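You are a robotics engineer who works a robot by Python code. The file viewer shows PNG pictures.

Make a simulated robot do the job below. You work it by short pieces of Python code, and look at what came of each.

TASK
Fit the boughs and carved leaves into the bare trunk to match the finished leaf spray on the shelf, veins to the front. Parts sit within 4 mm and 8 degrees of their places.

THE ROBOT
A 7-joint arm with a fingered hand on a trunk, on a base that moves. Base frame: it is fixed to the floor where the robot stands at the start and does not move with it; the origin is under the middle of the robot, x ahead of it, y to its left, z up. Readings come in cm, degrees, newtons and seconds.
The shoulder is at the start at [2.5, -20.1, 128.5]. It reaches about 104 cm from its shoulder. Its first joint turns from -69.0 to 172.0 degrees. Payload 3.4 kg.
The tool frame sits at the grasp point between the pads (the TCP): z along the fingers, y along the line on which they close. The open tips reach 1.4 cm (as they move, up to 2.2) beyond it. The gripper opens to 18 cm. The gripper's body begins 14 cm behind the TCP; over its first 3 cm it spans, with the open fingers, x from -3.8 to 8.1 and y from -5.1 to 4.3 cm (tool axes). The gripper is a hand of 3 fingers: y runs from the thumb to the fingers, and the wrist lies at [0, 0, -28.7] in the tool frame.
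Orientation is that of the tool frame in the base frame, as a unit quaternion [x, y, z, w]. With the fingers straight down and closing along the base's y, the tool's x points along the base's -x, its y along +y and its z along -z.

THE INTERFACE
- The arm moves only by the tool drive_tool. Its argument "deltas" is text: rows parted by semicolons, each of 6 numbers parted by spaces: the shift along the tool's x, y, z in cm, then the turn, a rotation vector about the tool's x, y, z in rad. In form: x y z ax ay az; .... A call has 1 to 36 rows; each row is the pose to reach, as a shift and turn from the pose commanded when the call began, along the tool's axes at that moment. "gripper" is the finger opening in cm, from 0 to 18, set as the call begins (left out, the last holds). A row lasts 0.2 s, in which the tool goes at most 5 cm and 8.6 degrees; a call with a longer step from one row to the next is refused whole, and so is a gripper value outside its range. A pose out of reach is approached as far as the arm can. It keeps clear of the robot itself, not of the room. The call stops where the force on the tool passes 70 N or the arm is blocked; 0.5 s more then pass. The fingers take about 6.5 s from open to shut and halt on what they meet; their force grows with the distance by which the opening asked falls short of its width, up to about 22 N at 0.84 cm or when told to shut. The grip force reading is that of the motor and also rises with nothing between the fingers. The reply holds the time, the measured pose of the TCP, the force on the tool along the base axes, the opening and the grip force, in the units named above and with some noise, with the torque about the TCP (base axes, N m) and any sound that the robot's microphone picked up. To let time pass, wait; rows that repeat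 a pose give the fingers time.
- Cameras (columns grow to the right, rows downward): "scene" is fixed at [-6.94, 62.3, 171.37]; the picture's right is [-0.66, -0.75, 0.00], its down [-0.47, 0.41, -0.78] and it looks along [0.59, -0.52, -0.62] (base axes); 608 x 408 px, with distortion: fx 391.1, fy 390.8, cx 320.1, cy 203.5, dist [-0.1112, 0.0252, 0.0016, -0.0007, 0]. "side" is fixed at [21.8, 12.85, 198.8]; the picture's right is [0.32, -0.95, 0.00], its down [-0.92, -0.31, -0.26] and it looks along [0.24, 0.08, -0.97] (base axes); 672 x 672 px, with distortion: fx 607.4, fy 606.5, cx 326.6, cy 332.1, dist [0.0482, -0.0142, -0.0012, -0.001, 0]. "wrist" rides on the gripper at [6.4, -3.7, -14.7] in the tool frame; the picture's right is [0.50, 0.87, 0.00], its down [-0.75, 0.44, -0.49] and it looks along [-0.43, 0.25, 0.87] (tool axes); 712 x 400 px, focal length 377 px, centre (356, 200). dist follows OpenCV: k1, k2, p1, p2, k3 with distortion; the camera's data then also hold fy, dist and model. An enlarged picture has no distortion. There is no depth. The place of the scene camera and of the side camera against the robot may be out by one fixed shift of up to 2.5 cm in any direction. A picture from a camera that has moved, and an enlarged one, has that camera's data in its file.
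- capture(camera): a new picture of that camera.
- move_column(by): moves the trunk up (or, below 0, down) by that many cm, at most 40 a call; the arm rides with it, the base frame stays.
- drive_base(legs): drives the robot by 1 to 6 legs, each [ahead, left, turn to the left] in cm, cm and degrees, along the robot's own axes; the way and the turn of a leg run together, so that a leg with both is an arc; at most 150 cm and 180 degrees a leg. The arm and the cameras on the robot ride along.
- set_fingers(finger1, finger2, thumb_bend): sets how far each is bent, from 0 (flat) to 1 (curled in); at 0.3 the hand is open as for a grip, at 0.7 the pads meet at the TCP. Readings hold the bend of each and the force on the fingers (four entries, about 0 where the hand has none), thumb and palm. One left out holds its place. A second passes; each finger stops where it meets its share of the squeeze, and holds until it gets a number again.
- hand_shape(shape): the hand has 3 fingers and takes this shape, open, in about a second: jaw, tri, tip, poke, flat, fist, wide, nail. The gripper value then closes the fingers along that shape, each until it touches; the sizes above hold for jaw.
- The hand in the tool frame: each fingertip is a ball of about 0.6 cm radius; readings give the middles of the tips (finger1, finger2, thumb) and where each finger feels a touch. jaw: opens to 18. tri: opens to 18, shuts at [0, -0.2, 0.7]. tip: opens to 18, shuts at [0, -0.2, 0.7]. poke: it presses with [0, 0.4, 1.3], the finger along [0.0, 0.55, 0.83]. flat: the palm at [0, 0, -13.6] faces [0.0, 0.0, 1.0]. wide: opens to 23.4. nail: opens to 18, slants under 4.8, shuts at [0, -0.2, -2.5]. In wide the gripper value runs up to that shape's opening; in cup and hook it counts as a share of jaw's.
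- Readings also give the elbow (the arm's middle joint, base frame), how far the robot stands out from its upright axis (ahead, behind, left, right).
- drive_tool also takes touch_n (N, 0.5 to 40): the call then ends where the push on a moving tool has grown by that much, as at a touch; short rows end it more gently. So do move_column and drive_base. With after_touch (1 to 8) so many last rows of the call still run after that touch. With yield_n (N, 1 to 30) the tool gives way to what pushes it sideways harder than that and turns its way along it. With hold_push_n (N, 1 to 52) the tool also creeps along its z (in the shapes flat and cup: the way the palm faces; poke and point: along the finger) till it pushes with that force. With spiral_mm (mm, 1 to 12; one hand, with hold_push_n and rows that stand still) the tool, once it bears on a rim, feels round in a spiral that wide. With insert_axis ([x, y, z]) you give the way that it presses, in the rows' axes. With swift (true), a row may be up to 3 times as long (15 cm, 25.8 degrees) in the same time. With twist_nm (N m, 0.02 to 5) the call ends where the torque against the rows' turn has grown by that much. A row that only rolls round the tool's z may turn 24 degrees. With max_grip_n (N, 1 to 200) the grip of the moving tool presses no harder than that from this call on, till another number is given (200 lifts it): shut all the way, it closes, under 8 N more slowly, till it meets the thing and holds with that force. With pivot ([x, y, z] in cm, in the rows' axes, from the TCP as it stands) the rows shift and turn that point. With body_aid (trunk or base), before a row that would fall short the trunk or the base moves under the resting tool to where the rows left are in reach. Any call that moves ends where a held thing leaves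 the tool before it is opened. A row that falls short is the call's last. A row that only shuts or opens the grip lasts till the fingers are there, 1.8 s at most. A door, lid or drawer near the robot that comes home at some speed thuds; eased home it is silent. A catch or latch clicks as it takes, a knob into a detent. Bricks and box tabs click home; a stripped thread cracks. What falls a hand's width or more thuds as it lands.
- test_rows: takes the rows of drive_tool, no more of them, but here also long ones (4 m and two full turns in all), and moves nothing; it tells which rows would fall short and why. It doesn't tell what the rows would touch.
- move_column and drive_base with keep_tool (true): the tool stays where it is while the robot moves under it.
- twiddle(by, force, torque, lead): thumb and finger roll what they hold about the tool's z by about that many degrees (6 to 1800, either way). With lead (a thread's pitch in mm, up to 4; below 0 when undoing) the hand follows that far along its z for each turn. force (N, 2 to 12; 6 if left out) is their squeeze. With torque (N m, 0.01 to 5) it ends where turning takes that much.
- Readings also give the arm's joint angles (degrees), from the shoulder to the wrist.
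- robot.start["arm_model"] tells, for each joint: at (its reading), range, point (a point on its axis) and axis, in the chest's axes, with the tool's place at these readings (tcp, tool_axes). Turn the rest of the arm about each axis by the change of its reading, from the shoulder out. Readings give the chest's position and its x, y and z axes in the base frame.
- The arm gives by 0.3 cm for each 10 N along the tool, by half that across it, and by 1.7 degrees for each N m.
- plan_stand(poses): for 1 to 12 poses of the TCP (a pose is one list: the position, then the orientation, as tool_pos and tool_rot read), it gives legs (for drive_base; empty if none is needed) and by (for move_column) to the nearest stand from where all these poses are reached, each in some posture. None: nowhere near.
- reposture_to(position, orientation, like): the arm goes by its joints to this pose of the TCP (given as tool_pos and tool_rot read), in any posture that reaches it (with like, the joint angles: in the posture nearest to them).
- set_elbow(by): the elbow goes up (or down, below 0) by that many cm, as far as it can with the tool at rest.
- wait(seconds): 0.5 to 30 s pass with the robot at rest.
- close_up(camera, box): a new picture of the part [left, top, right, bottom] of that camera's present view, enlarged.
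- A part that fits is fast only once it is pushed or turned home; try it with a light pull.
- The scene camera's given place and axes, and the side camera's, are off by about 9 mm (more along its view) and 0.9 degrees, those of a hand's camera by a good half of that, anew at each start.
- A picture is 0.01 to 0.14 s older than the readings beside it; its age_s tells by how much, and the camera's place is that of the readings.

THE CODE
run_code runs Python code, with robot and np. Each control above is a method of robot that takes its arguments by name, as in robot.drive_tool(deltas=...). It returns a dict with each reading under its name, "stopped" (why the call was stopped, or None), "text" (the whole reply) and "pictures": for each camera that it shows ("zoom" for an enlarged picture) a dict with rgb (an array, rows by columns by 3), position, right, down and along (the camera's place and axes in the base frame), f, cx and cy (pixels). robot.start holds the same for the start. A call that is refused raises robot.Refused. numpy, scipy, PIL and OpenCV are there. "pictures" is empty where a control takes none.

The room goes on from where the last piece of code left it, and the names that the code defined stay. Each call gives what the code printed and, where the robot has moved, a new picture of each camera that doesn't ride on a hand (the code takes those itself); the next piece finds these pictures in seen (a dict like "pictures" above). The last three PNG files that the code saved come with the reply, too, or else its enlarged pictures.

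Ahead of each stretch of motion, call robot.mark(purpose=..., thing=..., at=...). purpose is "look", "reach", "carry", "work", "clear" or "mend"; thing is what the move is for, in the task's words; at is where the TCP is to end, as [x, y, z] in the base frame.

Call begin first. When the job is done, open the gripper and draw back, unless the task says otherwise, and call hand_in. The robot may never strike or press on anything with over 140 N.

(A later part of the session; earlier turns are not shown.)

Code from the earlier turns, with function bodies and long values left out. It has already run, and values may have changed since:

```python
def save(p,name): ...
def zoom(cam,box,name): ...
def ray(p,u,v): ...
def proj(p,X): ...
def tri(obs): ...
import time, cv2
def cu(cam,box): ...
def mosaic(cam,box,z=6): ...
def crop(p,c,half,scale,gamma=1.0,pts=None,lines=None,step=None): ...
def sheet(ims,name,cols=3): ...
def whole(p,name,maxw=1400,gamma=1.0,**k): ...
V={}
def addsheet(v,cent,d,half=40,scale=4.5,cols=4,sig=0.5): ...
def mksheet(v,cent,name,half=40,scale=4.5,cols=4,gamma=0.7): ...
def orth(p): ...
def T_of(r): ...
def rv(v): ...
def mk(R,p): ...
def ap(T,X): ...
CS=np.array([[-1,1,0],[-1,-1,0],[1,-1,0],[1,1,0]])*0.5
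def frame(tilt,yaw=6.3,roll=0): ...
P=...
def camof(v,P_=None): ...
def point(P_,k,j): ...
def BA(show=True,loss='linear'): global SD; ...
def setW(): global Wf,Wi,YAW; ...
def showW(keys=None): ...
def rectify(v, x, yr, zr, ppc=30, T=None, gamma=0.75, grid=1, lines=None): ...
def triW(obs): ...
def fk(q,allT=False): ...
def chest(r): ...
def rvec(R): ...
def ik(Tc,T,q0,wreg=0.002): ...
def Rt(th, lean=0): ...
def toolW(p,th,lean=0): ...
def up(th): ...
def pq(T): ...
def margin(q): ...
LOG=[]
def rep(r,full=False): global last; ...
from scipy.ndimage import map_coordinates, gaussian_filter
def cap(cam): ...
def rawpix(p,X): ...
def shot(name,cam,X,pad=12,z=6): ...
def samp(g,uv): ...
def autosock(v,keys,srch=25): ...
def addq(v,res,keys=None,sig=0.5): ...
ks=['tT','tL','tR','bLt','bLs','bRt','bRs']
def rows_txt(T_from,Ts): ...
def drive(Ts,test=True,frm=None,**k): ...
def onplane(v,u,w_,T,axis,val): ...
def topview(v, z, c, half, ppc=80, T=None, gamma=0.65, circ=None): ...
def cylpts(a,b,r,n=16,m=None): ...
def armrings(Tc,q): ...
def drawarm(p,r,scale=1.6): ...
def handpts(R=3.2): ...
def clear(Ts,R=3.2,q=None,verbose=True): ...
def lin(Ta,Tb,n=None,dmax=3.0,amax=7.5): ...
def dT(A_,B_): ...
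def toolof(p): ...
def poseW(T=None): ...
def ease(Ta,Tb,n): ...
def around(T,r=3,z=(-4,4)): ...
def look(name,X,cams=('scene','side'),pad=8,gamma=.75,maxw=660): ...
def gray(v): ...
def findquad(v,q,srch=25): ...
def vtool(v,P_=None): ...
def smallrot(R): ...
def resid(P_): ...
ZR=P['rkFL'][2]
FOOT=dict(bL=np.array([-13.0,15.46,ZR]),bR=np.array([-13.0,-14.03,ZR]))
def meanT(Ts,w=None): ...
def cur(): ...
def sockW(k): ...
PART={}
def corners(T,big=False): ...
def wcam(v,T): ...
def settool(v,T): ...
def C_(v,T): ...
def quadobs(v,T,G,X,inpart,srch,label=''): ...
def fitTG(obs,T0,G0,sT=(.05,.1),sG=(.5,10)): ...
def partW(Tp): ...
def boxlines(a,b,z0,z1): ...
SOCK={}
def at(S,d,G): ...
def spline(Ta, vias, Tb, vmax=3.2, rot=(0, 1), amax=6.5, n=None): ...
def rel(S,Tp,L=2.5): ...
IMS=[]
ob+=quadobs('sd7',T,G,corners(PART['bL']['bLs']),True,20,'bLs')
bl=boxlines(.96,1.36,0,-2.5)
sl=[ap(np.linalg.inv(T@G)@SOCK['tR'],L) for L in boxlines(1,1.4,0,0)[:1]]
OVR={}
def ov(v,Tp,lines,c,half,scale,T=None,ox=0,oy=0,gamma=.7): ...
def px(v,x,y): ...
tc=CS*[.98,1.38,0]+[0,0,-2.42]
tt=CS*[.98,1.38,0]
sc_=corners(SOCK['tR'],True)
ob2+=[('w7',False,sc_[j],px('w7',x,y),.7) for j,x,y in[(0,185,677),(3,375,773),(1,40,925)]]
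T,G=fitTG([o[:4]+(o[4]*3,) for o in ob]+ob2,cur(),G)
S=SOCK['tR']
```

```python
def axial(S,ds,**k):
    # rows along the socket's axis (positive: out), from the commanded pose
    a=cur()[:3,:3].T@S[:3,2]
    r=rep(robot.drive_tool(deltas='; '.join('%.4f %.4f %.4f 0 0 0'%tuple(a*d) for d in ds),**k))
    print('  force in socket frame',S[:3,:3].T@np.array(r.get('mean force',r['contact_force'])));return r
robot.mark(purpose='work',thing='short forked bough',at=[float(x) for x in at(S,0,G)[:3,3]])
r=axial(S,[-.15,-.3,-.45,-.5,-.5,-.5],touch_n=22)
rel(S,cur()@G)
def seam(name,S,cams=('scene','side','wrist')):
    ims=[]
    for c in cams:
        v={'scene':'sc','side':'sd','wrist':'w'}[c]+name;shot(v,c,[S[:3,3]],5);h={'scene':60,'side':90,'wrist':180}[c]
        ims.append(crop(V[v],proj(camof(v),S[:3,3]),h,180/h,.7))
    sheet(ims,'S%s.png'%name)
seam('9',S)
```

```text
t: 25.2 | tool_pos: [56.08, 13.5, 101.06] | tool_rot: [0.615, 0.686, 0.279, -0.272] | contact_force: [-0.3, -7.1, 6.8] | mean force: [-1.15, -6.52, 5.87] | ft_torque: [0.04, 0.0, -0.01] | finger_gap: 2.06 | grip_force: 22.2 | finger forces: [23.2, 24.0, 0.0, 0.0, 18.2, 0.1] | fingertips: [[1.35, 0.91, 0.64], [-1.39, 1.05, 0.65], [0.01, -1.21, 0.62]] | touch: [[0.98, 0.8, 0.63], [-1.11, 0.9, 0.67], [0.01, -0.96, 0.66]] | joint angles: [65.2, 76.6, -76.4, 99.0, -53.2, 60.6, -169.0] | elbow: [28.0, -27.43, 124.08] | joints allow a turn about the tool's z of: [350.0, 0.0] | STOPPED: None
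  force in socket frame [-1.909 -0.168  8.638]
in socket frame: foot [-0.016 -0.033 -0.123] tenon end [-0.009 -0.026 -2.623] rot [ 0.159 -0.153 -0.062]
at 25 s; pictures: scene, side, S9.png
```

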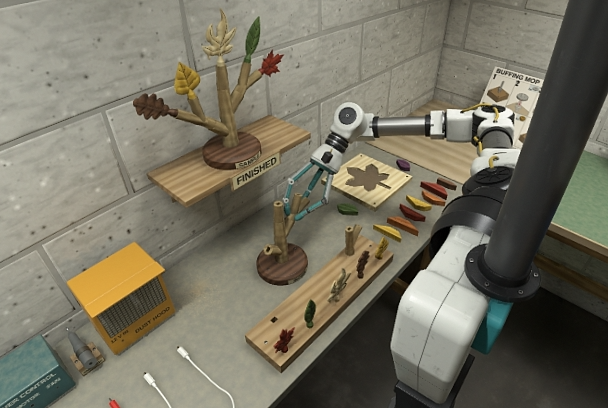

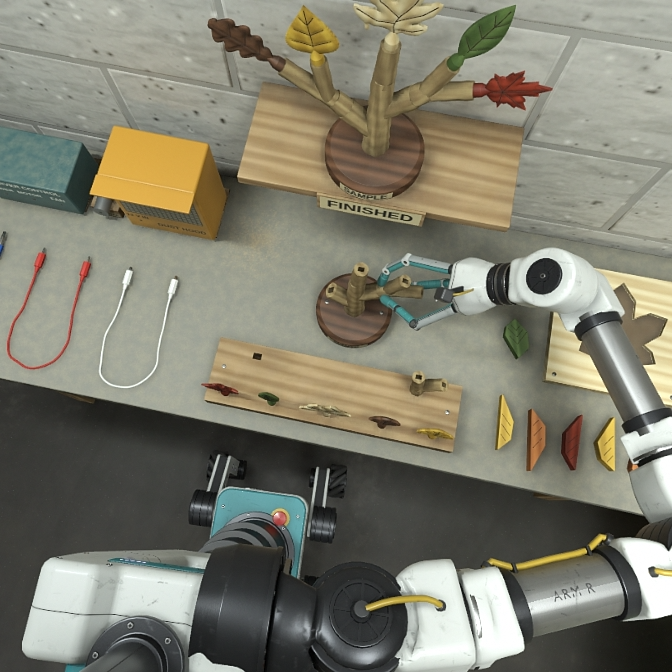

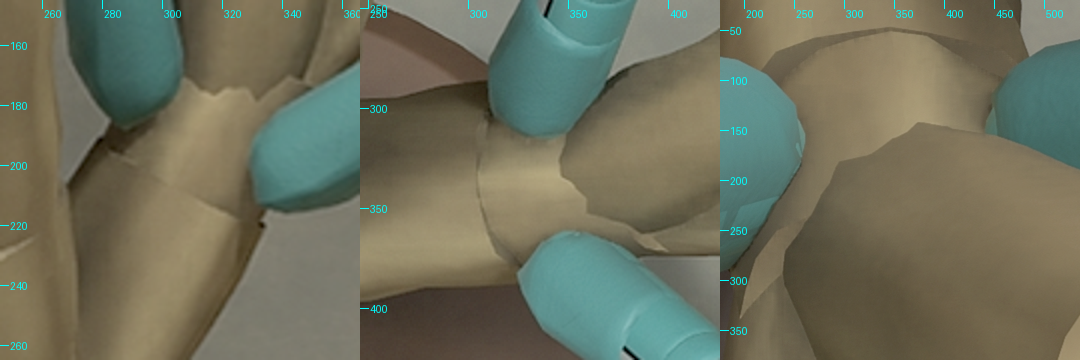

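```python
r=axial(S,[-.3,-.3,.15,.45,.62,.62,.62])
rel(S,cur()@G);seam('10',S)
```

```text
t: 27.2 | tool_pos: [56.06, 13.38, 101.26] | tool_rot: [0.614, 0.687, 0.277, -0.273] | contact_force: [-1.3, -0.2, -0.4] | mean force: [-1.22, -1.31, -1.52] | ft_torque: [-0.01, 0.02, 0.01] | finger_gap: 2.05 | grip_force: 15.3 | finger forces: [21.0, 22.5, 0.1, 0.0, 14.6, 0.1] | fingertips: [[1.29, 0.92, 0.73], [-1.39, 1.05, 0.65], [0.01, -1.21, 0.62]] | touch: [[1.01, 0.75, 0.71], [-1.12, 0.91, 0.74], [0.0, -0.9, 0.58]] | joint angles: [65.1, 76.7, -76.2, 98.9, -53.1, 61.1, -169.1] | elbow: [28.0, -27.43, 124.08] | joints allow a turn about the tool's z of: [350.0, 0.0] | STOPPED: None
  force in socket frame [-1.366 -1.898 -0.22 ]
in socket frame: foot [-0.005  0.122  0.004] tenon end [-0.01   0.125 -2.496] rot [ 0.064  0.136 -0.011]
at 27 s; pictures: scene, side, S10.png
```

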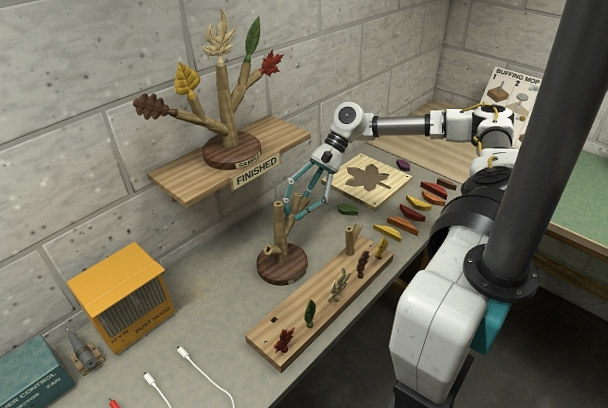

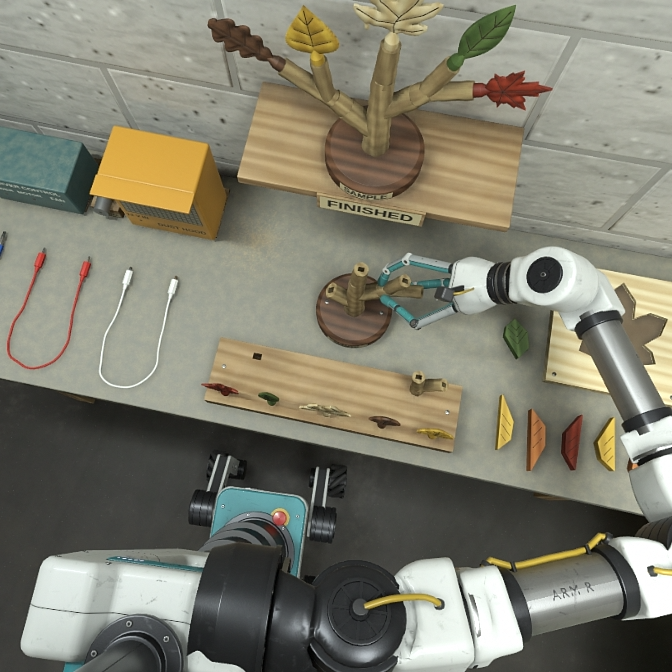

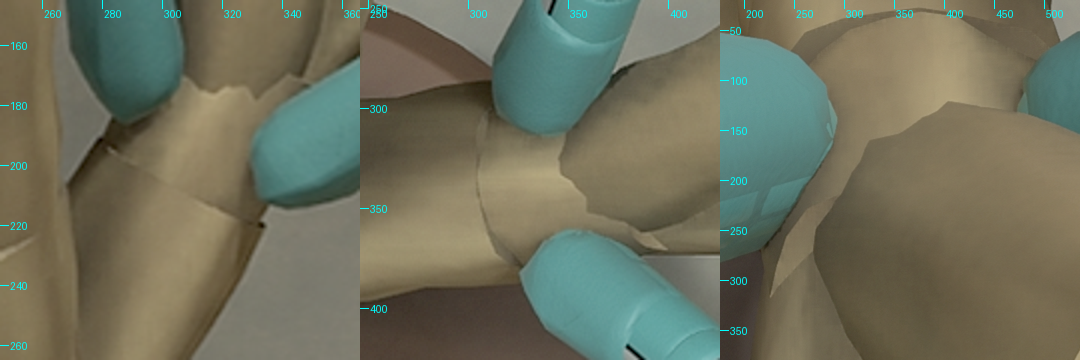

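```python
r=axial(S,[.12,.22,.22,.22])
rel(S,cur()@G);seam('11',S)
```

```text
t: 28.2 | tool_pos: [56.17, 13.2, 101.4] | tool_rot: [0.613, 0.687, 0.277, -0.273] | contact_force: [-1.4, -0.8, 1.0] | mean force: [-1.0, -0.08, -0.84] | ft_torque: [0.01, 0.05, 0.03] | finger_gap: 1.97 | grip_force: 15.4 | finger forces: [17.6, 18.2, 0.1, 0.0, 9.6, 0.0] | fingertips: [[1.29, 0.92, 0.73], [-1.39, 1.05, 0.65], [0.03, -1.25, 0.73]] | touch: [[0.99, 0.79, 0.74], [-1.09, 0.9, 0.78], [-0.06, -0.87, 0.69]] | joint angles: [65.1, 76.9, -76.0, 98.7, -52.9, 61.4, -169.3] | elbow: [27.57, -27.28, 124.04] | joints allow a turn about the tool's z of: [350.0, 0.0] | STOPPED: None
  force in socket frame [-1.002 -0.579 -0.61 ]
in socket frame: foot [0.001 0.037 0.331] tenon end [-0.005  0.039 -2.169] rot [0.056 0.132 0.002]
at 28 s; pictures: scene, side, S11.png
```

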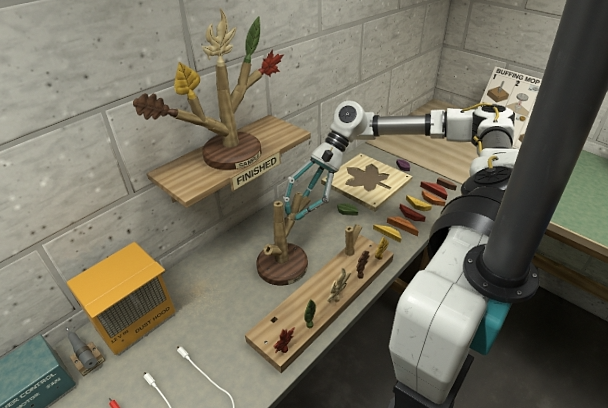

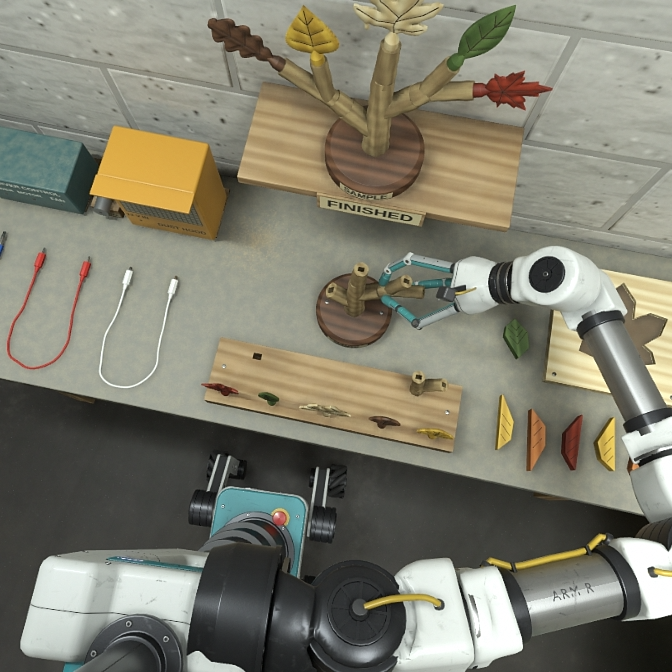

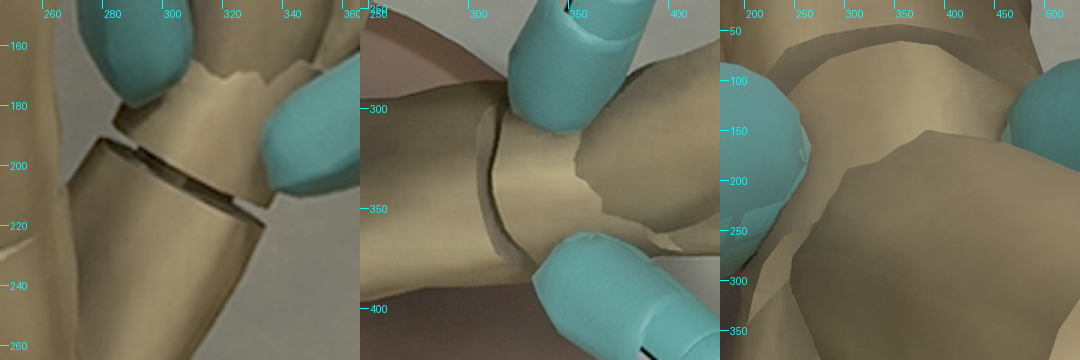

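```python
IMS=[]
Tp=S
for n in('8','9','10','11'):
    qs=[]
    for c in('sc','sd'):
        q,sc=findquad(c+n,proj(camof(c+n),ap(S,corners(PART['bL']['bLs']))),14);qs.append((camof(c+n),*q.mean(0)))
    X,e=tri(qs);print(n,ap(np.linalg.inv(S),X)-PART['bL']['bLs'][:3,3],e)
def track(v0,v1,X,h=22,s=16):
    c0=np.round(proj(camof(v0),X)).astype(int);c1=np.round(proj(camof(v1),X)).astype(int)
    a=cv2.cvtColor(V[v0]['rgb'],cv2.COLOR_RGB2GRAY)[c0[1]-h:c0[1]+h,c0[0]-h:c0[0]+h];b=cv2.cvtColor(V[v1]['rgb'],cv2.COLOR_RGB2GRAY)[c1[1]-h-s:c1[1]+h+s,c1[0]-h-s:c1[0]+h+s]
    m=cv2.matchTemplate(b,a,cv2.TM_CCOEFF_NORMED);j,i=np.unravel_index(m.argmax(),m.shape)
    sub=lambda l,c,r_:0.5*(l-r_)/(l-2*c+r_)
    d=np.array([i-s+sub(*m[j,i-1:i+2]),j-s+sub(*m[j-1:j+2,i])]);return c1+d+(proj(camof(v0),X)-c0),m.max()
Xk=ap(at(S,0,G),[.7,-6.3,-7.1])
for n in('9','10','11'):
    X,e=tri([(camof(c+n),*track(c+'8',c+n,Xk)[0]) for c in('sc','sd')]);print('knuckle',n,S[:3,:3].T@(X-Xk),e)
for L in LOG[-4:]: print([k for k in L if k not in LOG[2]])
```

```text
8 [-0.074  0.069 -0.008] [0.01, 0.01]
9 [-0.02   0.012 -0.067] [0.01, 0.01]
10 [-0.001  0.073 -0.069] [0.01, 0.01]
11 [-0.08   0.044  0.207] [0.01, 0.01]
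knuckle 9 [-0.049 -0.029 -0.176] [0.0, 0.0]
knuckle 10 [ 0.008  0.014 -0.069] [0.0, 0.0]
knuckle 11 [ 0.025 -0.007  0.217] [0.0, 0.0]
['touch', 'Tm', 'Tf']
['mean force', 'touch', 'Tm', 'Tf']
['mean force', 'touch', 'Tm', 'Tf']
['mean force', 'touch', 'Tm', 'Tf']
at 28 s; pictures: none, as the robot has not moved
```

```python
r=axial(S,[.8,1.8,2.6,2.6,2.2,1.7,1.2,.7,.2,-.2,-.6,-1.0,-1.3,-1.6,-1.6,-1.6,-1.6],touch_n=32)
rel(S,cur()@G);seam('12',S)
def seatpos(n,S,X):
    qs=[]
    for c in('sc','sd'):
        q,sc=findquad(c+n,proj(camof(c+n),ap(S,corners(X))),14);qs.append((camof(c+n),*q.mean(0)))
    Y,e=tri(qs);print(n,ap(np.linalg.inv(S),Y)-X[:3,3],e)
seatpos('12',S,PART['bL']['bLs'])
```

```text
t: 32.5 | tool_pos: [56.19, 13.58, 101.06] | tool_rot: [0.615, 0.685, 0.281, -0.271] | contact_force: [0.4, -16.9, 16.5] | mean force: [-0.3, -16.51, 16.09] | ft_torque: [-0.01, -0.03, -0.04] | finger_gap: 2.24 | grip_force: 22.6 | finger forces: [22.9, 22.8, 0.0, 0.1, 25.1, 0.0] | fingertips: [[1.3, 0.83, 0.64], [-1.4, 0.9, 0.66], [0.0, -1.29, 0.52]] | touch: [[0.99, 0.72, 0.56], [-1.22, 0.73, 0.6], [-0.01, -1.02, 0.57]] | joint angles: [64.2, 76.1, -75.2, 99.1, -54.0, 60.3, -168.2] | elbow: [28.1, -27.13, 123.51] | joints allow a turn about the tool's z of: [350.0, 0.0] | STOPPED: None
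  force in socket frame [-2.24   0.245 22.945]
in socket frame: foot [ 0.108  0.034 -0.254] tenon end [ 0.127  0.043 -2.754] rot [ 0.222 -0.437 -0.014]
12 [-0.025  0.014 -0.068] [0.01, 0.01]
at 32 s; pictures: scene, side, S12.png
```

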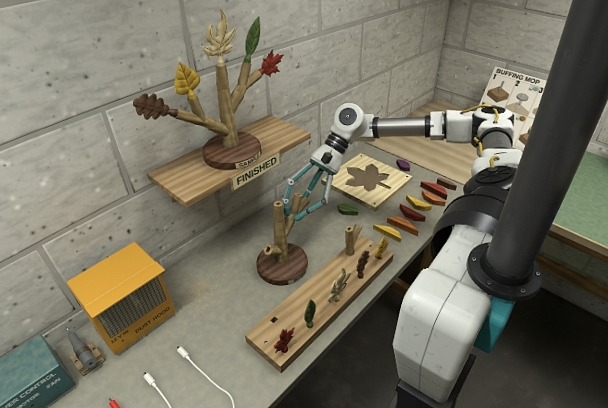

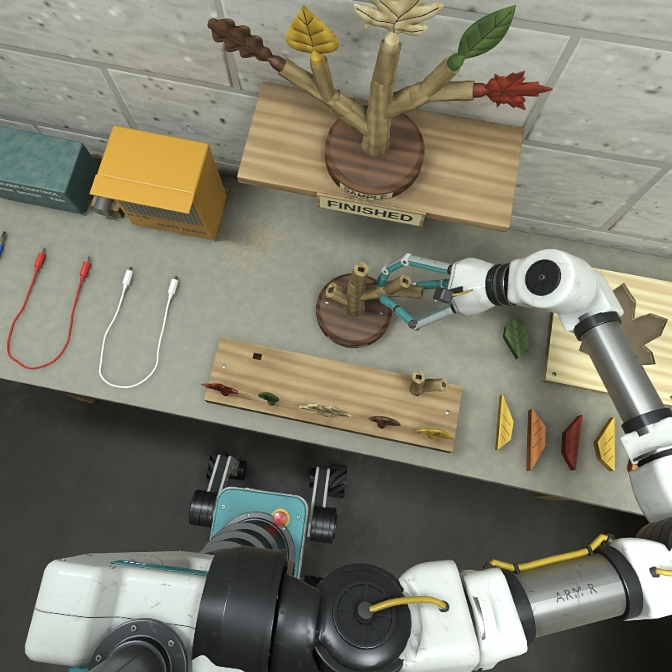

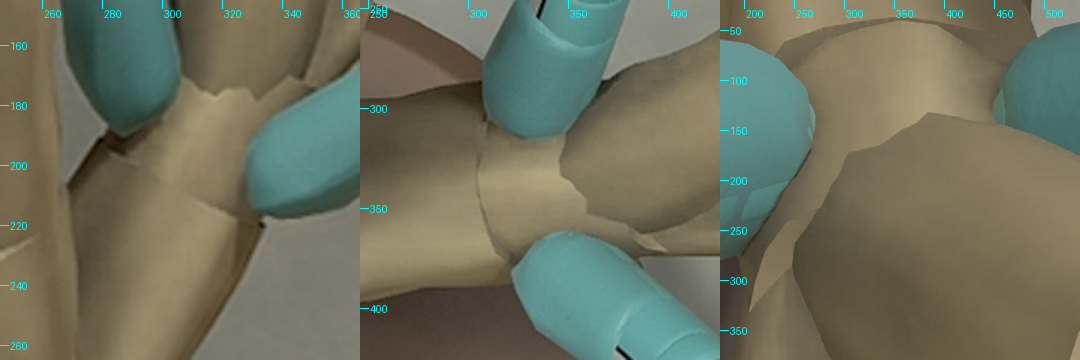

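```python
r=axial(S,[.6,1.1,1.35,1.5,1.5,1.5,1.5])
rel(S,cur()@G);seam('13',S);seatpos('13',S,PART['bL']['bLs'])
```

```text
t: 34.4 | tool_pos: [56.06, 13.29, 101.29] | tool_rot: [0.615, 0.686, 0.278, -0.272] | contact_force: [0.6, 0.2, -1.0] | mean force: [0.78, -0.32, -1.96] | ft_torque: [0.03, -0.07, 0.0] | finger_gap: 2.17 | grip_force: 15.2 | finger forces: [14.7, 15.3, 0.0, 0.1, 15.0, 0.0] | fingertips: [[1.3, 0.83, 0.64], [-1.48, 0.89, 0.68], [0.01, -1.33, 0.58]] | touch: [[1.05, 0.66, 0.7], [-1.17, 0.73, 0.73], [0.01, -0.92, 0.57]] | joint angles: [64.1, 76.9, -74.8, 98.9, -53.2, 61.3, -169.0] | elbow: [27.47, -27.39, 123.9] | joints allow a turn about the tool's z of: [350.0, 0.0] | STOPPED: None
  force in socket frame [ 0.737 -1.696 -1.064]
in socket frame: foot [-0.008  0.157  0.181] tenon end [-0.006  0.161 -2.319] rot [ 0.093 -0.059 -0.102]
13 [-0.001  0.073  0.152] [0.01, 0.01]
at 34 s; pictures: scene, side, S13.png
```

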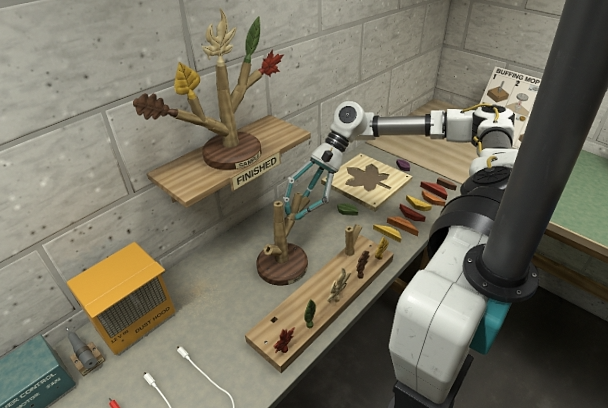

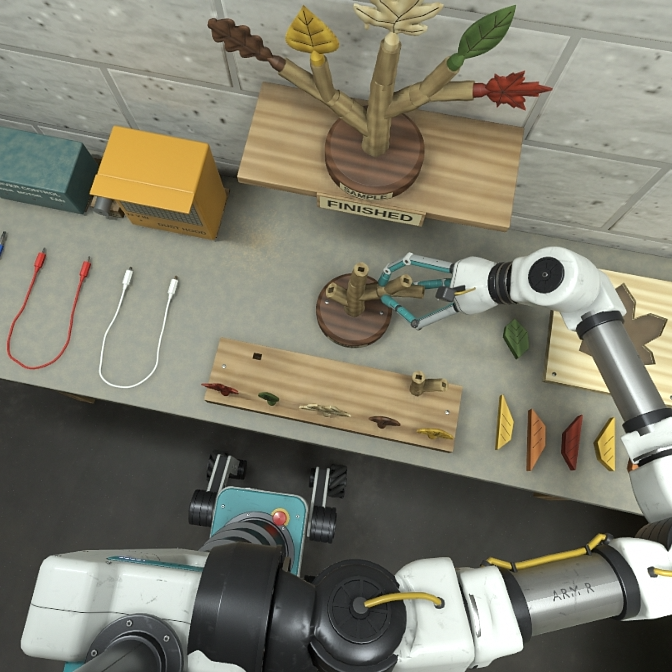

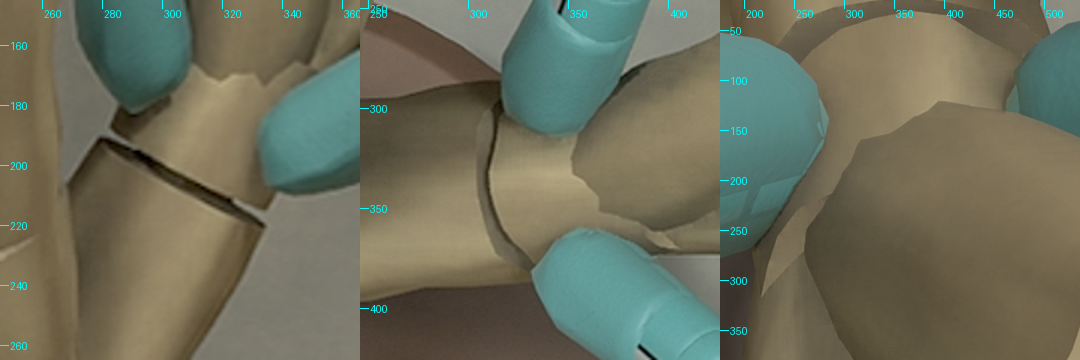

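```python
r=axial(S,[-.25,-.5,-.55,-.55])
robot.mark(purpose='clear',thing='short forked bough',at=[float(x) for x in at(S,8,G)[:3,3]])
r=axial(S,[.1,.2]+[.2]*2,gripper=8.4)
rel(S,cur()@G)
look('14',around(cur(),3,(-5,7)),('scene','side','wr'));seatpos('14',S,PART['bL']['bLs'])
```

```text
t: 35.5 | tool_pos: [56.22, 13.55, 101.11] | tool_rot: [0.615, 0.686, 0.279, -0.272] | contact_force: [0.3, -4.6, 3.4] | ft_torque: [0.01, -0.03, -0.02] | finger_gap: 2.18 | grip_force: 21.5 | finger forces: [19.4, 19.5, 0.0, 0.0, 20.1, 0.0] | fingertips: [[1.3, 0.83, 0.64], [-1.5, 0.93, 0.62], [0.01, -1.33, 0.58]] | touch: [[0.97, 0.77, 0.65], [-1.19, 0.76, 0.75], [-0.03, -0.85, 0.53]] | joint angles: [63.8, 76.6, -74.9, 98.9, -53.4, 60.8, -168.9] | elbow: [27.86, -27.35, 123.61] | joints allow a turn about the tool's z of: [350.0, 0.0] | STOPPED: None
  force in socket frame [-0.243 -0.743  5.674]
t: 36.9 | tool_pos: [56.11, 13.63, 101.08] | tool_rot: [0.615, 0.686, 0.277, -0.273] | contact_force: [-0.7, 0.8, -0.6] | mean force: [0.27, -0.52, 0.14] | ft_torque: [0.01, 0.02, 0.0] | finger_gap: 8.16 | grip_force: 0.0 | finger forces: [0.0, 0.1, 0.0, 0.1, 0.0, 0.1] | fingertips: [[4.14, 2.27, 0.65], [-4.11, 2.42, 0.77], [0.01, -4.68, 0.78]] | joint angles: [63.8, 76.6, -74.8, 99.0, -53.4, 61.0, -168.9] | elbow: [27.68, -27.17, 123.72] | joints allow a turn about the tool's z of: [350.0, 0.0] | STOPPED: None
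  force in socket frame [ 0.207 -0.279  0.492]
in socket frame: foot [-0.002  0.114 -0.169] tenon end [-0.005  0.121 -2.669] rot [ 0.15   0.058 -0.092]
14 [ 0.008 -0.044 -0.041] [0.0, 0.0]
at 37 s; pictures: scene, side, L14.png
```

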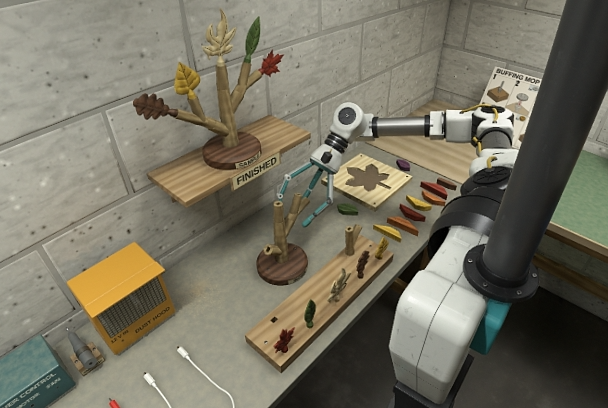

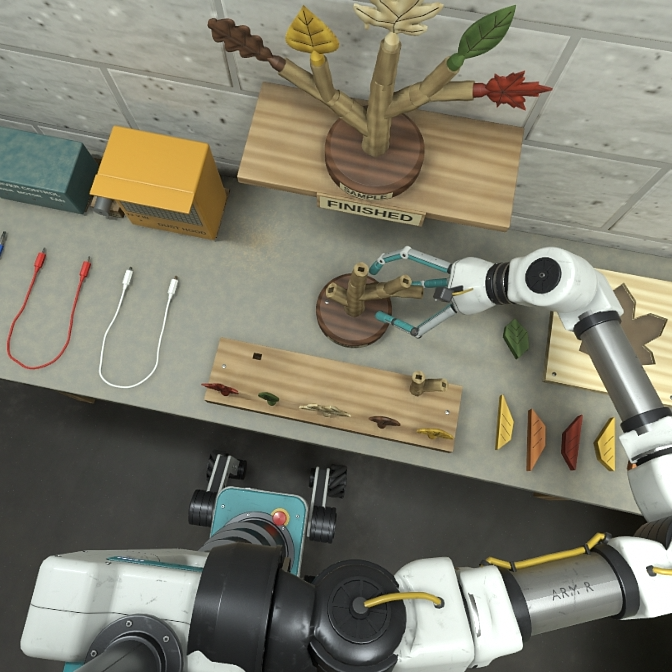

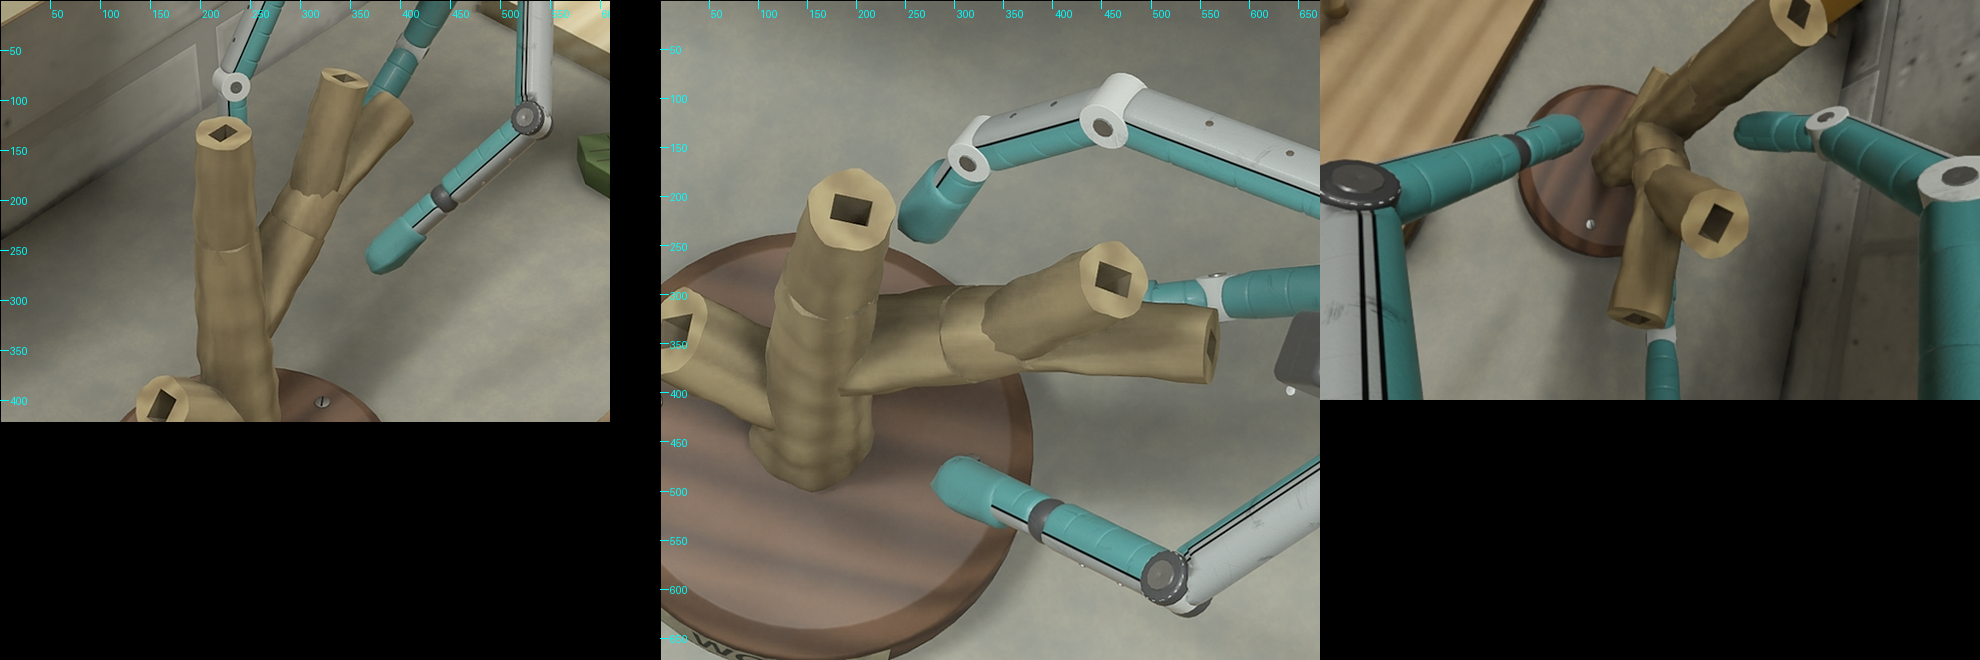

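```python
for k,kk in(('gS','bLs'),('rS','bLt')):
    M=S@PART['bL'][kk];P[k]=np.r_[M[:3,3],rvec(M[:3,:3])]
shot('w14','wrist',[P[k][:3] for k in('gS','rS','tT','tsR')],pad=32)
r1,i1=autosock('w14',['gS','rS','tT'],50);r2,i2=autosock('sd14',['gS','rS','tT'],8);r3,i3=autosock('sc14',['gS'],8)
C14={'tsR':proj(camof('w14'),P['tsR'])}
sheet([crop(V['w14'],C14['tsR'],52,2.5,.7)]+i1+i2+i3,'q.png',4)
# small obstacles: capsules in the work frame
LEAF=dict(red=dict(y=19.5,h=8.5,w=3.2,zw=(2,5.5)),grn=dict(y=11,h=9.9,w=1.8,zw=(3,7.5)),crm=dict(y=1,h=11,w=4.6,zw=(2,8.5)),oak=dict(y=-9,h=9.4,w=2.6,zw=(3.5,8)),yel=dict(y=-18,h=8,w=3.1,zw=(2,5)))
WHERE={k:mk(np.eye(3),[-20.5,v['y'],ZR]) for k,v in LEAF.items()}
WHERE['bL']=Wi@SOCK['tR'];WHERE['bR']=mk(np.eye(3),FOOT['bR'])
def caps(k):
    if k in LEAF:
        L=LEAF[k];return [([0,0,0],[0,0,.8],.85),([0,0,1],[0,0,L['h']-.4],.5)]+[([0,y,L['zw'][0]],[0,y,L['zw'][1]+(L['h']-L['zw'][1]-.4)*(1-abs(y)/L['w'])],.5) for y in np.linspace(-L['w']+.4,L['w']-.4,8)]
    return [([0,0,.6],[0,0,1.5],1.25)]+[([0,0,1.5 if kk!='bRs' else 3.4],M[:3,3]-.6*M[:3,2],1.2) for kk,M in PART[k].items()]
def allcaps(skip=()):
    out=[('trunk',np.array([0,0,88.]),np.array([0,-.3,106.8]),1.6)]+[('stub',ap(Wi@SOCK[k],[0,0,-5]),ap(Wi@SOCK[k],[0,0,-.8]),1.4) for k in('tL','tR')]
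    for k,M in WHERE.items():
        if k not in skip: out+=[(k,ap(M,a),ap(M,b),r_) for a,b,r_ in caps(k)]
    return out
def near(Ts,R,held=None,G=None,skip=(),lim=2.5):
    best={};CP=allcaps(tuple(skip)+(held,));Rs=np.broadcast_to(R,len(Ts));prev=cur();
    if held: HP=ap(G,np.concatenate([np.concatenate(cylpts(np.array(a,float),np.array(b,float),r_,8,6)) for a,b,r_ in caps(held)+[([0,0,0],[0,0,-2.7],.7)]]))
    for i,T in enumerate(Ts):
        H=handpts(Rs[i])
        for Tx in (lin(prev,T,3) if i else [T]):
            for nm,X in[('hand',H)]+([('part',HP)] if held else []):
                X=ap(Wi@Tx,X)
                for k,a,b,r_ in CP:
                    t=np.clip((X-a)@(b-a)/((b-a)@(b-a)),0,1);d=np.linalg.norm(X-a-t[:,None]*(b-a),axis=1).min()-r_
                    if d<best.get((nm,k),(lim,))[0]:best[(nm,k)]=(round(float(d),2),i)
        prev=T
    print(best)
def through(Ts,vmax=2.8,amax=6.5,blend=1.6,slow=None):
    # polyline through poses, corners rounded, eased at both ends
    D=[Ts[0]]
    for a,b in zip(Ts[:-1],Ts[1:]): D+=lin(a,b,dmax=.1,amax=.1*amax/vmax)
    R0=Ts[0][:3,:3];X=np.array([np.r_[T[:3,3],rvec(R0.T@T[:3,:3])] for T in D]);m=int(blend*10*4)
    m=min(m,len(X)-1);Xp=np.r_[2*X[0]-X[m:0:-1],X,2*X[-1]-X[-2:-m-2:-1]];X=gaussian_filter(Xp,(min(blend*10,m/4),0))[m:-m]
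    c=np.r_[0,np.cumsum(np.maximum(np.linalg.norm(np.diff(X[:,:3],axis=0),axis=1)/vmax,np.degrees(np.linalg.norm(np.diff(X[:,3:],axis=0),axis=1))/amax))]
    n=min(36,int(np.ceil(c[-1]))+4);vel=np.minimum(1,np.minimum((np.arange(n)+.7)/3.5,(np.arange(n)[::-1]+.5)/4.5));tt=np.cumsum(vel)/vel.sum()*c[-1]
    Y=np.array([[np.interp(t,c,X[:,i]) for i in range(6)] for t in tt]);return [mk(R0@rv(y[3:]),y[:3]) for y in Y]
def shift(T,d): return mk(T[:3,:3],T[:3,3]+d)
Tg=toolW(FOOT['bR']+[0,0,2.1],0)
pth=through([cur(),shift(cur(),S[:3,2]*9.5),toolW([-7,-14,110],-20),toolW([-13,-14,104],0),Tg])
print(len(pth));near(pth,4.75);q=clear(pth,4.75);print(robot.test_rows(deltas=rows_txt(cur(),pth))['text'])
```

```text
w14 gS shift [0.29  2.429] score 0.98
w14 rS shift [ 0.346 -2.596] score 0.91
w14 tT shift [ 8.882 -9.283] score 0.79
sd14 gS shift [-0.202  0.374] score 0.96
sd14 rS shift [-1.139  0.404] score 0.80
sd14 tT shift [-0.237 -0.141] score 0.99
sc14 gS shift [0.015 1.032] score 0.91
19
{('hand', 'trunk'): (0.38, 0), ('hand', 'bL'): (0.62, 3), ('hand', 'bR'): (0.5, 14), ('hand', 'oak'): (1.57, 18), ('hand', 'yel'): (0.66, 18)}
{('arm', 'shelf'): (4.1, 0), ('hand', 'shelf'): (3.2, 3), ('hand', 'sign'): (2.9, 2), ('hand', 'sbase'): (5.7, 2), ('hand', 'table'): (2.5, 18), ('hand', 'rack'): (0.4, 18)} q [  67.   76.  -79.  122. -101.   83. -130.] err 0.00 margin 1
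every row is in reach
fingertips at the last pose, as now bent (base frame): [[46.4, 7.8, 89.6], [47.4, -0.3, 89.6], [39.9, 2.9, 89.6]]
at 37 s; pictures: scene, side, q.png
```

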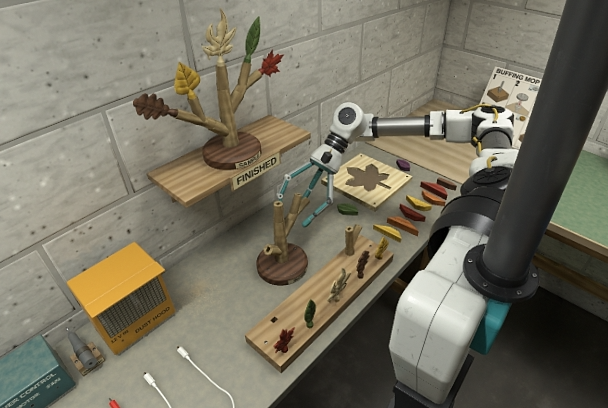

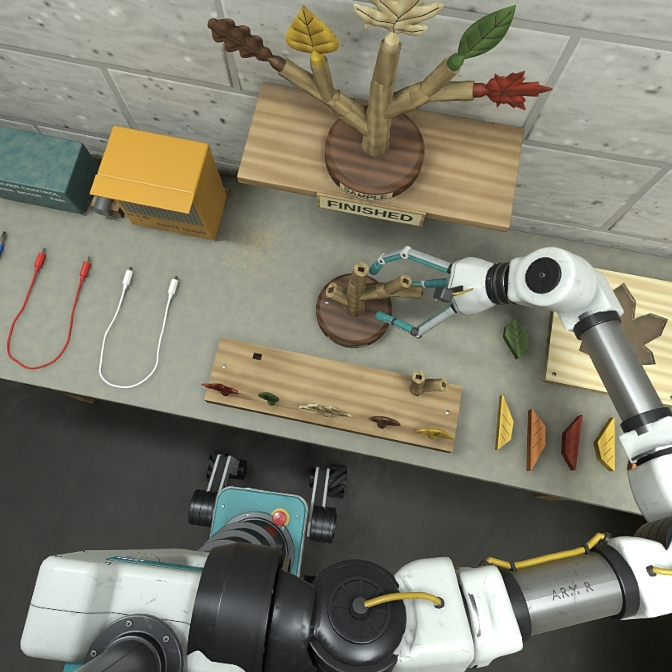

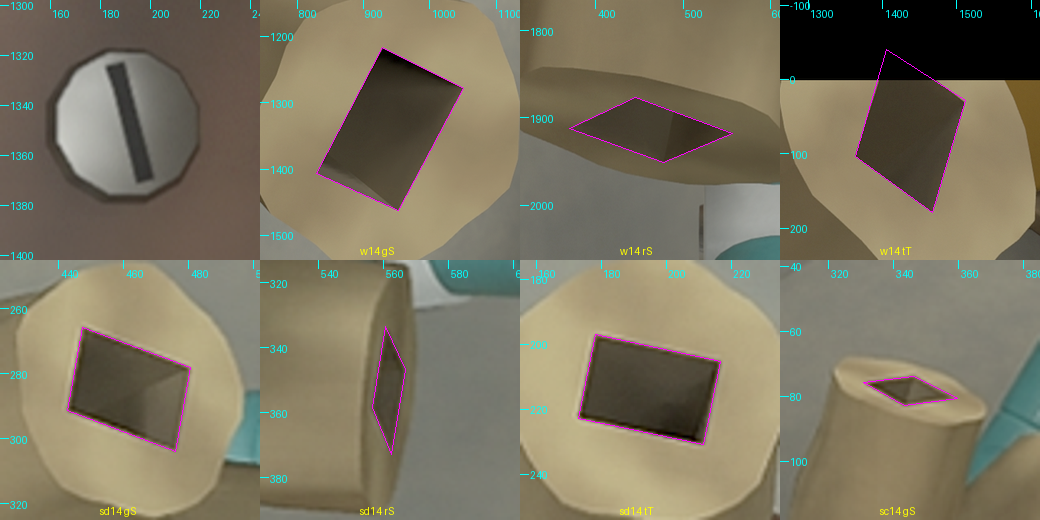

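```python
addq('w14',r1,['gS','rS'],1.0);addq('sd14',r2,['gS','rS']);addq('sc14',r3);addsheet('w14',C14,dict(tsR=(130,122,1)),half=52,scale=2.5)
Tov=toolW(FOOT['bR']+[0,0,12.5],0)
pth=through([cur(),shift(cur(),S[:3,2]*10),toolW([-7,-14,109],-20),toolW([-13,-14,105],0),Tov],vmax=2.5)
near(pth,4.75)
robot.mark(purpose='reach',thing='long forked bough',at=[float(x) for x in Tg[:3,3]])
r=drive(pth);print(poseW())
shot('w15','wrist',[P[k][:3] for k in('bRt','bRs','rsR','rkBR')],pad=25)
r1,i1=autosock('w15',['bRt','bRs'],50)
C15={k:proj(camof('w15'),P[k]) for k in('rsR','rkBR')}
sheet([crop(V['w15'],c,52,2.5,.7) for c in C15.values()]+i1,'q.png',4);save(cap('wrist'),'wr.png')
```

```text
{('hand', 'trunk'): (0.34, 0), ('hand', 'bL'): (0.6, 3), ('hand', 'bR'): (2.4, 16)}
t: 40.8 | tool_pos: [44.52, 3.56, 100.72] | tool_rot: [0.665, 0.746, 0.0, -0.001] | contact_force: [-1.3, 0.6, 0.1] | ft_torque: [0.0, 0.01, -0.01] | finger_gap: 8.37 | grip_force: 0.1 | finger forces: [0.1, 0.0, 0.0, 0.1, 0.1, 0.0] | fingertips: [[4.2, 2.38, 0.71], [-4.18, 2.41, 0.69], [0.06, -4.87, 0.64]] | joint angles: [78.0, 77.8, -73.5, 124.1, -90.2, 94.8, -129.5] | elbow: [28.11, -27.61, 126.93] | joints allow a turn about the tool's z of: [300.0, -40.0] | STOPPED: None
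[-13.038 -13.921 100.776] tilt -0.12 back 0.10 roll -0.14
w15 bRt shift [ -2.995 -17.128] score 1.00
w15 bRs shift [ -2.743 -13.718] score 0.91
at 41 s; pictures: scene, side, q.png, wr.png
```

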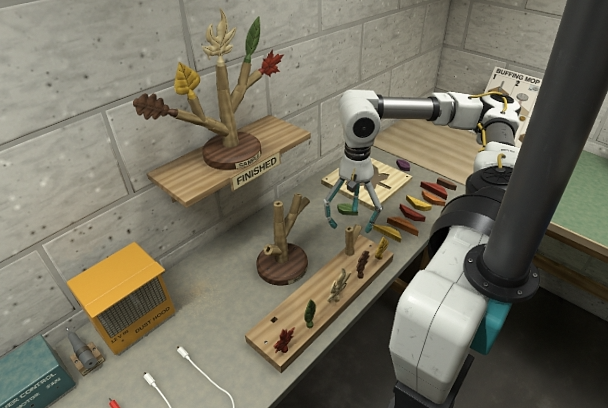

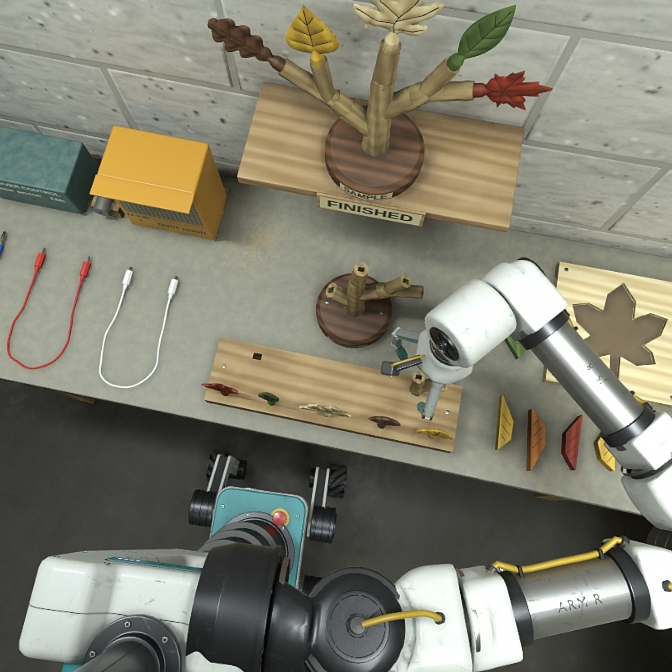

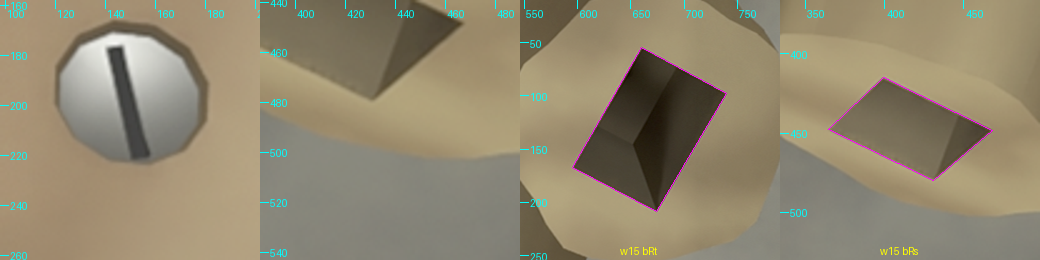

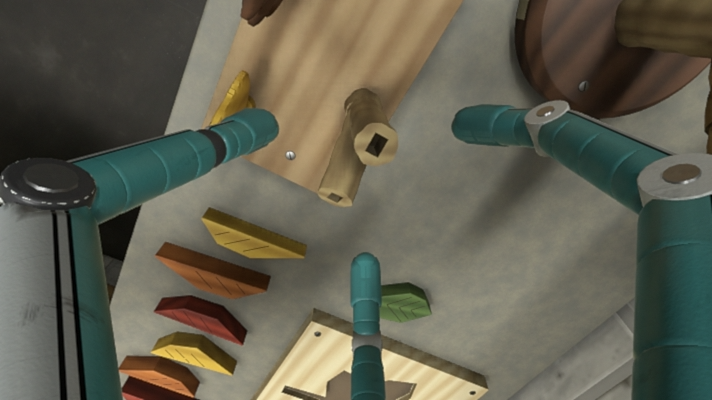

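```python
addq('w15',r1,sig=1.0);addsheet('w15',C15,dict(rsR=(128,102,1)),half=52,scale=2.5)
BA(show=['c_wrist','bias','szS','szB']);setW();print(np.degrees(YAW),Wf[:3,3]);showW(ks+['gS','rS','rsL','rsR','rkFL'])
ZR=P['rkFL'][2];FOOT=dict(bL=np.array([-13.0,15.46,ZR]),bR=np.array([-13.0,-14.03,ZR]))
for k in('tR','tL','tT','gS','rS'):
    p_,th=sockW(k);SOCK[k]=Wf@mk(Rt(th),p_)
for k in PART['bR']:
    p_,th=sockW(k);d=p_-FOOT['bR'];d[0]=0;PART['bR'][k]=mk(Rt(th),d)
LOG[-1]['Tf']=vtool('w15');print(poseW())
```

```text
rms 0.48700851365798226 560 187 4
c_wrist [-0.267 -0.328  0.319] [-0.196 -0.532  0.617] [0.] [0.028 0.034 0.058]
bias [-0.005 -0.031 -0.052] [0.029 0.029 0.03 ]
szS [0.725 1.025] [0.002 0.003]
szB [0.999 1.399] [0.006 0.007]
6.782434084177036 [55.762 18.956  0.   ]
tT [  0.     -0.319 107.522] tiltLeft -2.9  back 0.4 roll -0.1
tL [ 0.002  4.459 95.044] tiltLeft 48.1  back 0.1 roll 0.0
tR [-0.004 -4.176 99.865] tiltLeft -46.1  back 0.1 roll -0.3
bLt [-12.992  12.95   94.947] tiltLeft -26.1  back -0.0 roll 0.0
bLs [-12.993  17.744  95.101] tiltLeft 22.3  back -0.3 roll -0.1
bRt [-12.996 -12.923  98.268] tiltLeft 6.7  back 0.7 roll 0.0
bRs [-12.992 -17.492  96.251] tiltLeft -38.2  back 0.2 roll 0.1
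gS [  0.01   -7.533 106.168] tiltLeft -24.4  back -0.3 roll -0.0
rS [ -0.013 -10.719 102.651] tiltLeft -72.4  back 0.0 roll 0.1
rsL [-15.989  20.992  88.457] 
rsR [-15.989 -19.994  88.446] 
rkFL [-22.669  22.977  88.274] 
[-13.043 -13.992 100.799] tilt -0.09 back 0.13 roll -0.15
at 41 s; pictures: none, as the robot has not moved
```

```python
Tg=toolW(FOOT['bR']+[0,0,2.1],0)
r=drive(ease(cur(),Tg,7),gripper=8.1);print(poseW())
assert np.linalg.norm(r['contact_force'])<3
r=drive(lin(cur(),Tg,2)+[Tg]*2,gripper=0);print(poseW())
look('16',around(cur(),3,(-8,3)),('scene','side','wr'))
```

```text
t: 42.7 | tool_pos: [44.62, 3.4, 90.17] | tool_rot: [0.665, 0.746, -0.001, 0.001] | contact_force: [0.2, 0.7, -0.7] | ft_torque: [0.0, 0.02, 0.0] | finger_gap: 8.08 | grip_force: 0.0 | finger forces: [0.0, 0.0, 0.1, 0.0, 0.0, 0.0] | fingertips: [[4.0, 2.27, 0.73], [-4.0, 2.37, 0.64], [-0.04, -4.7, 0.73]] | joint angles: [67.5, 76.7, -78.9, 122.0, -101.2, 83.1, -129.9] | elbow: [27.91, -27.13, 124.3] | joints allow a turn about the tool's z of: [300.0, -40.0] | STOPPED: None
[-12.869 -14.113  90.219] tilt 0.15 back 0.04 roll -0.20
t: 44.1 | tool_pos: [44.56, 3.48, 90.34] | tool_rot: [0.662, 0.75, 0.002, 0.0] | contact_force: [0.2, 0.5, -0.1] | mean force: [-0.06, 0.13, -0.13] | ft_torque: [-0.02, 0.0, 0.0] | finger_gap: 4.63 | grip_force: 0.1 | finger forces: [0.1, 0.0, 0.0, 0.1, 0.0, 0.0] | fingertips: [[2.74, 1.56, 0.7], [-2.62, 1.46, 0.7], [0.01, -2.67, 0.68]] | joint angles: [67.4, 77.2, -78.8, 122.7, -101.2, 82.7, -130.3] | elbow: [27.33, -27.32, 124.53] | joints allow a turn about the tool's z of: [300.0, -40.0] | STOPPED: None
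[-13.037 -14.084  90.412] tilt -0.15 back -0.27 roll 0.38
at 45 s; pictures: scene, side, L16.png
```

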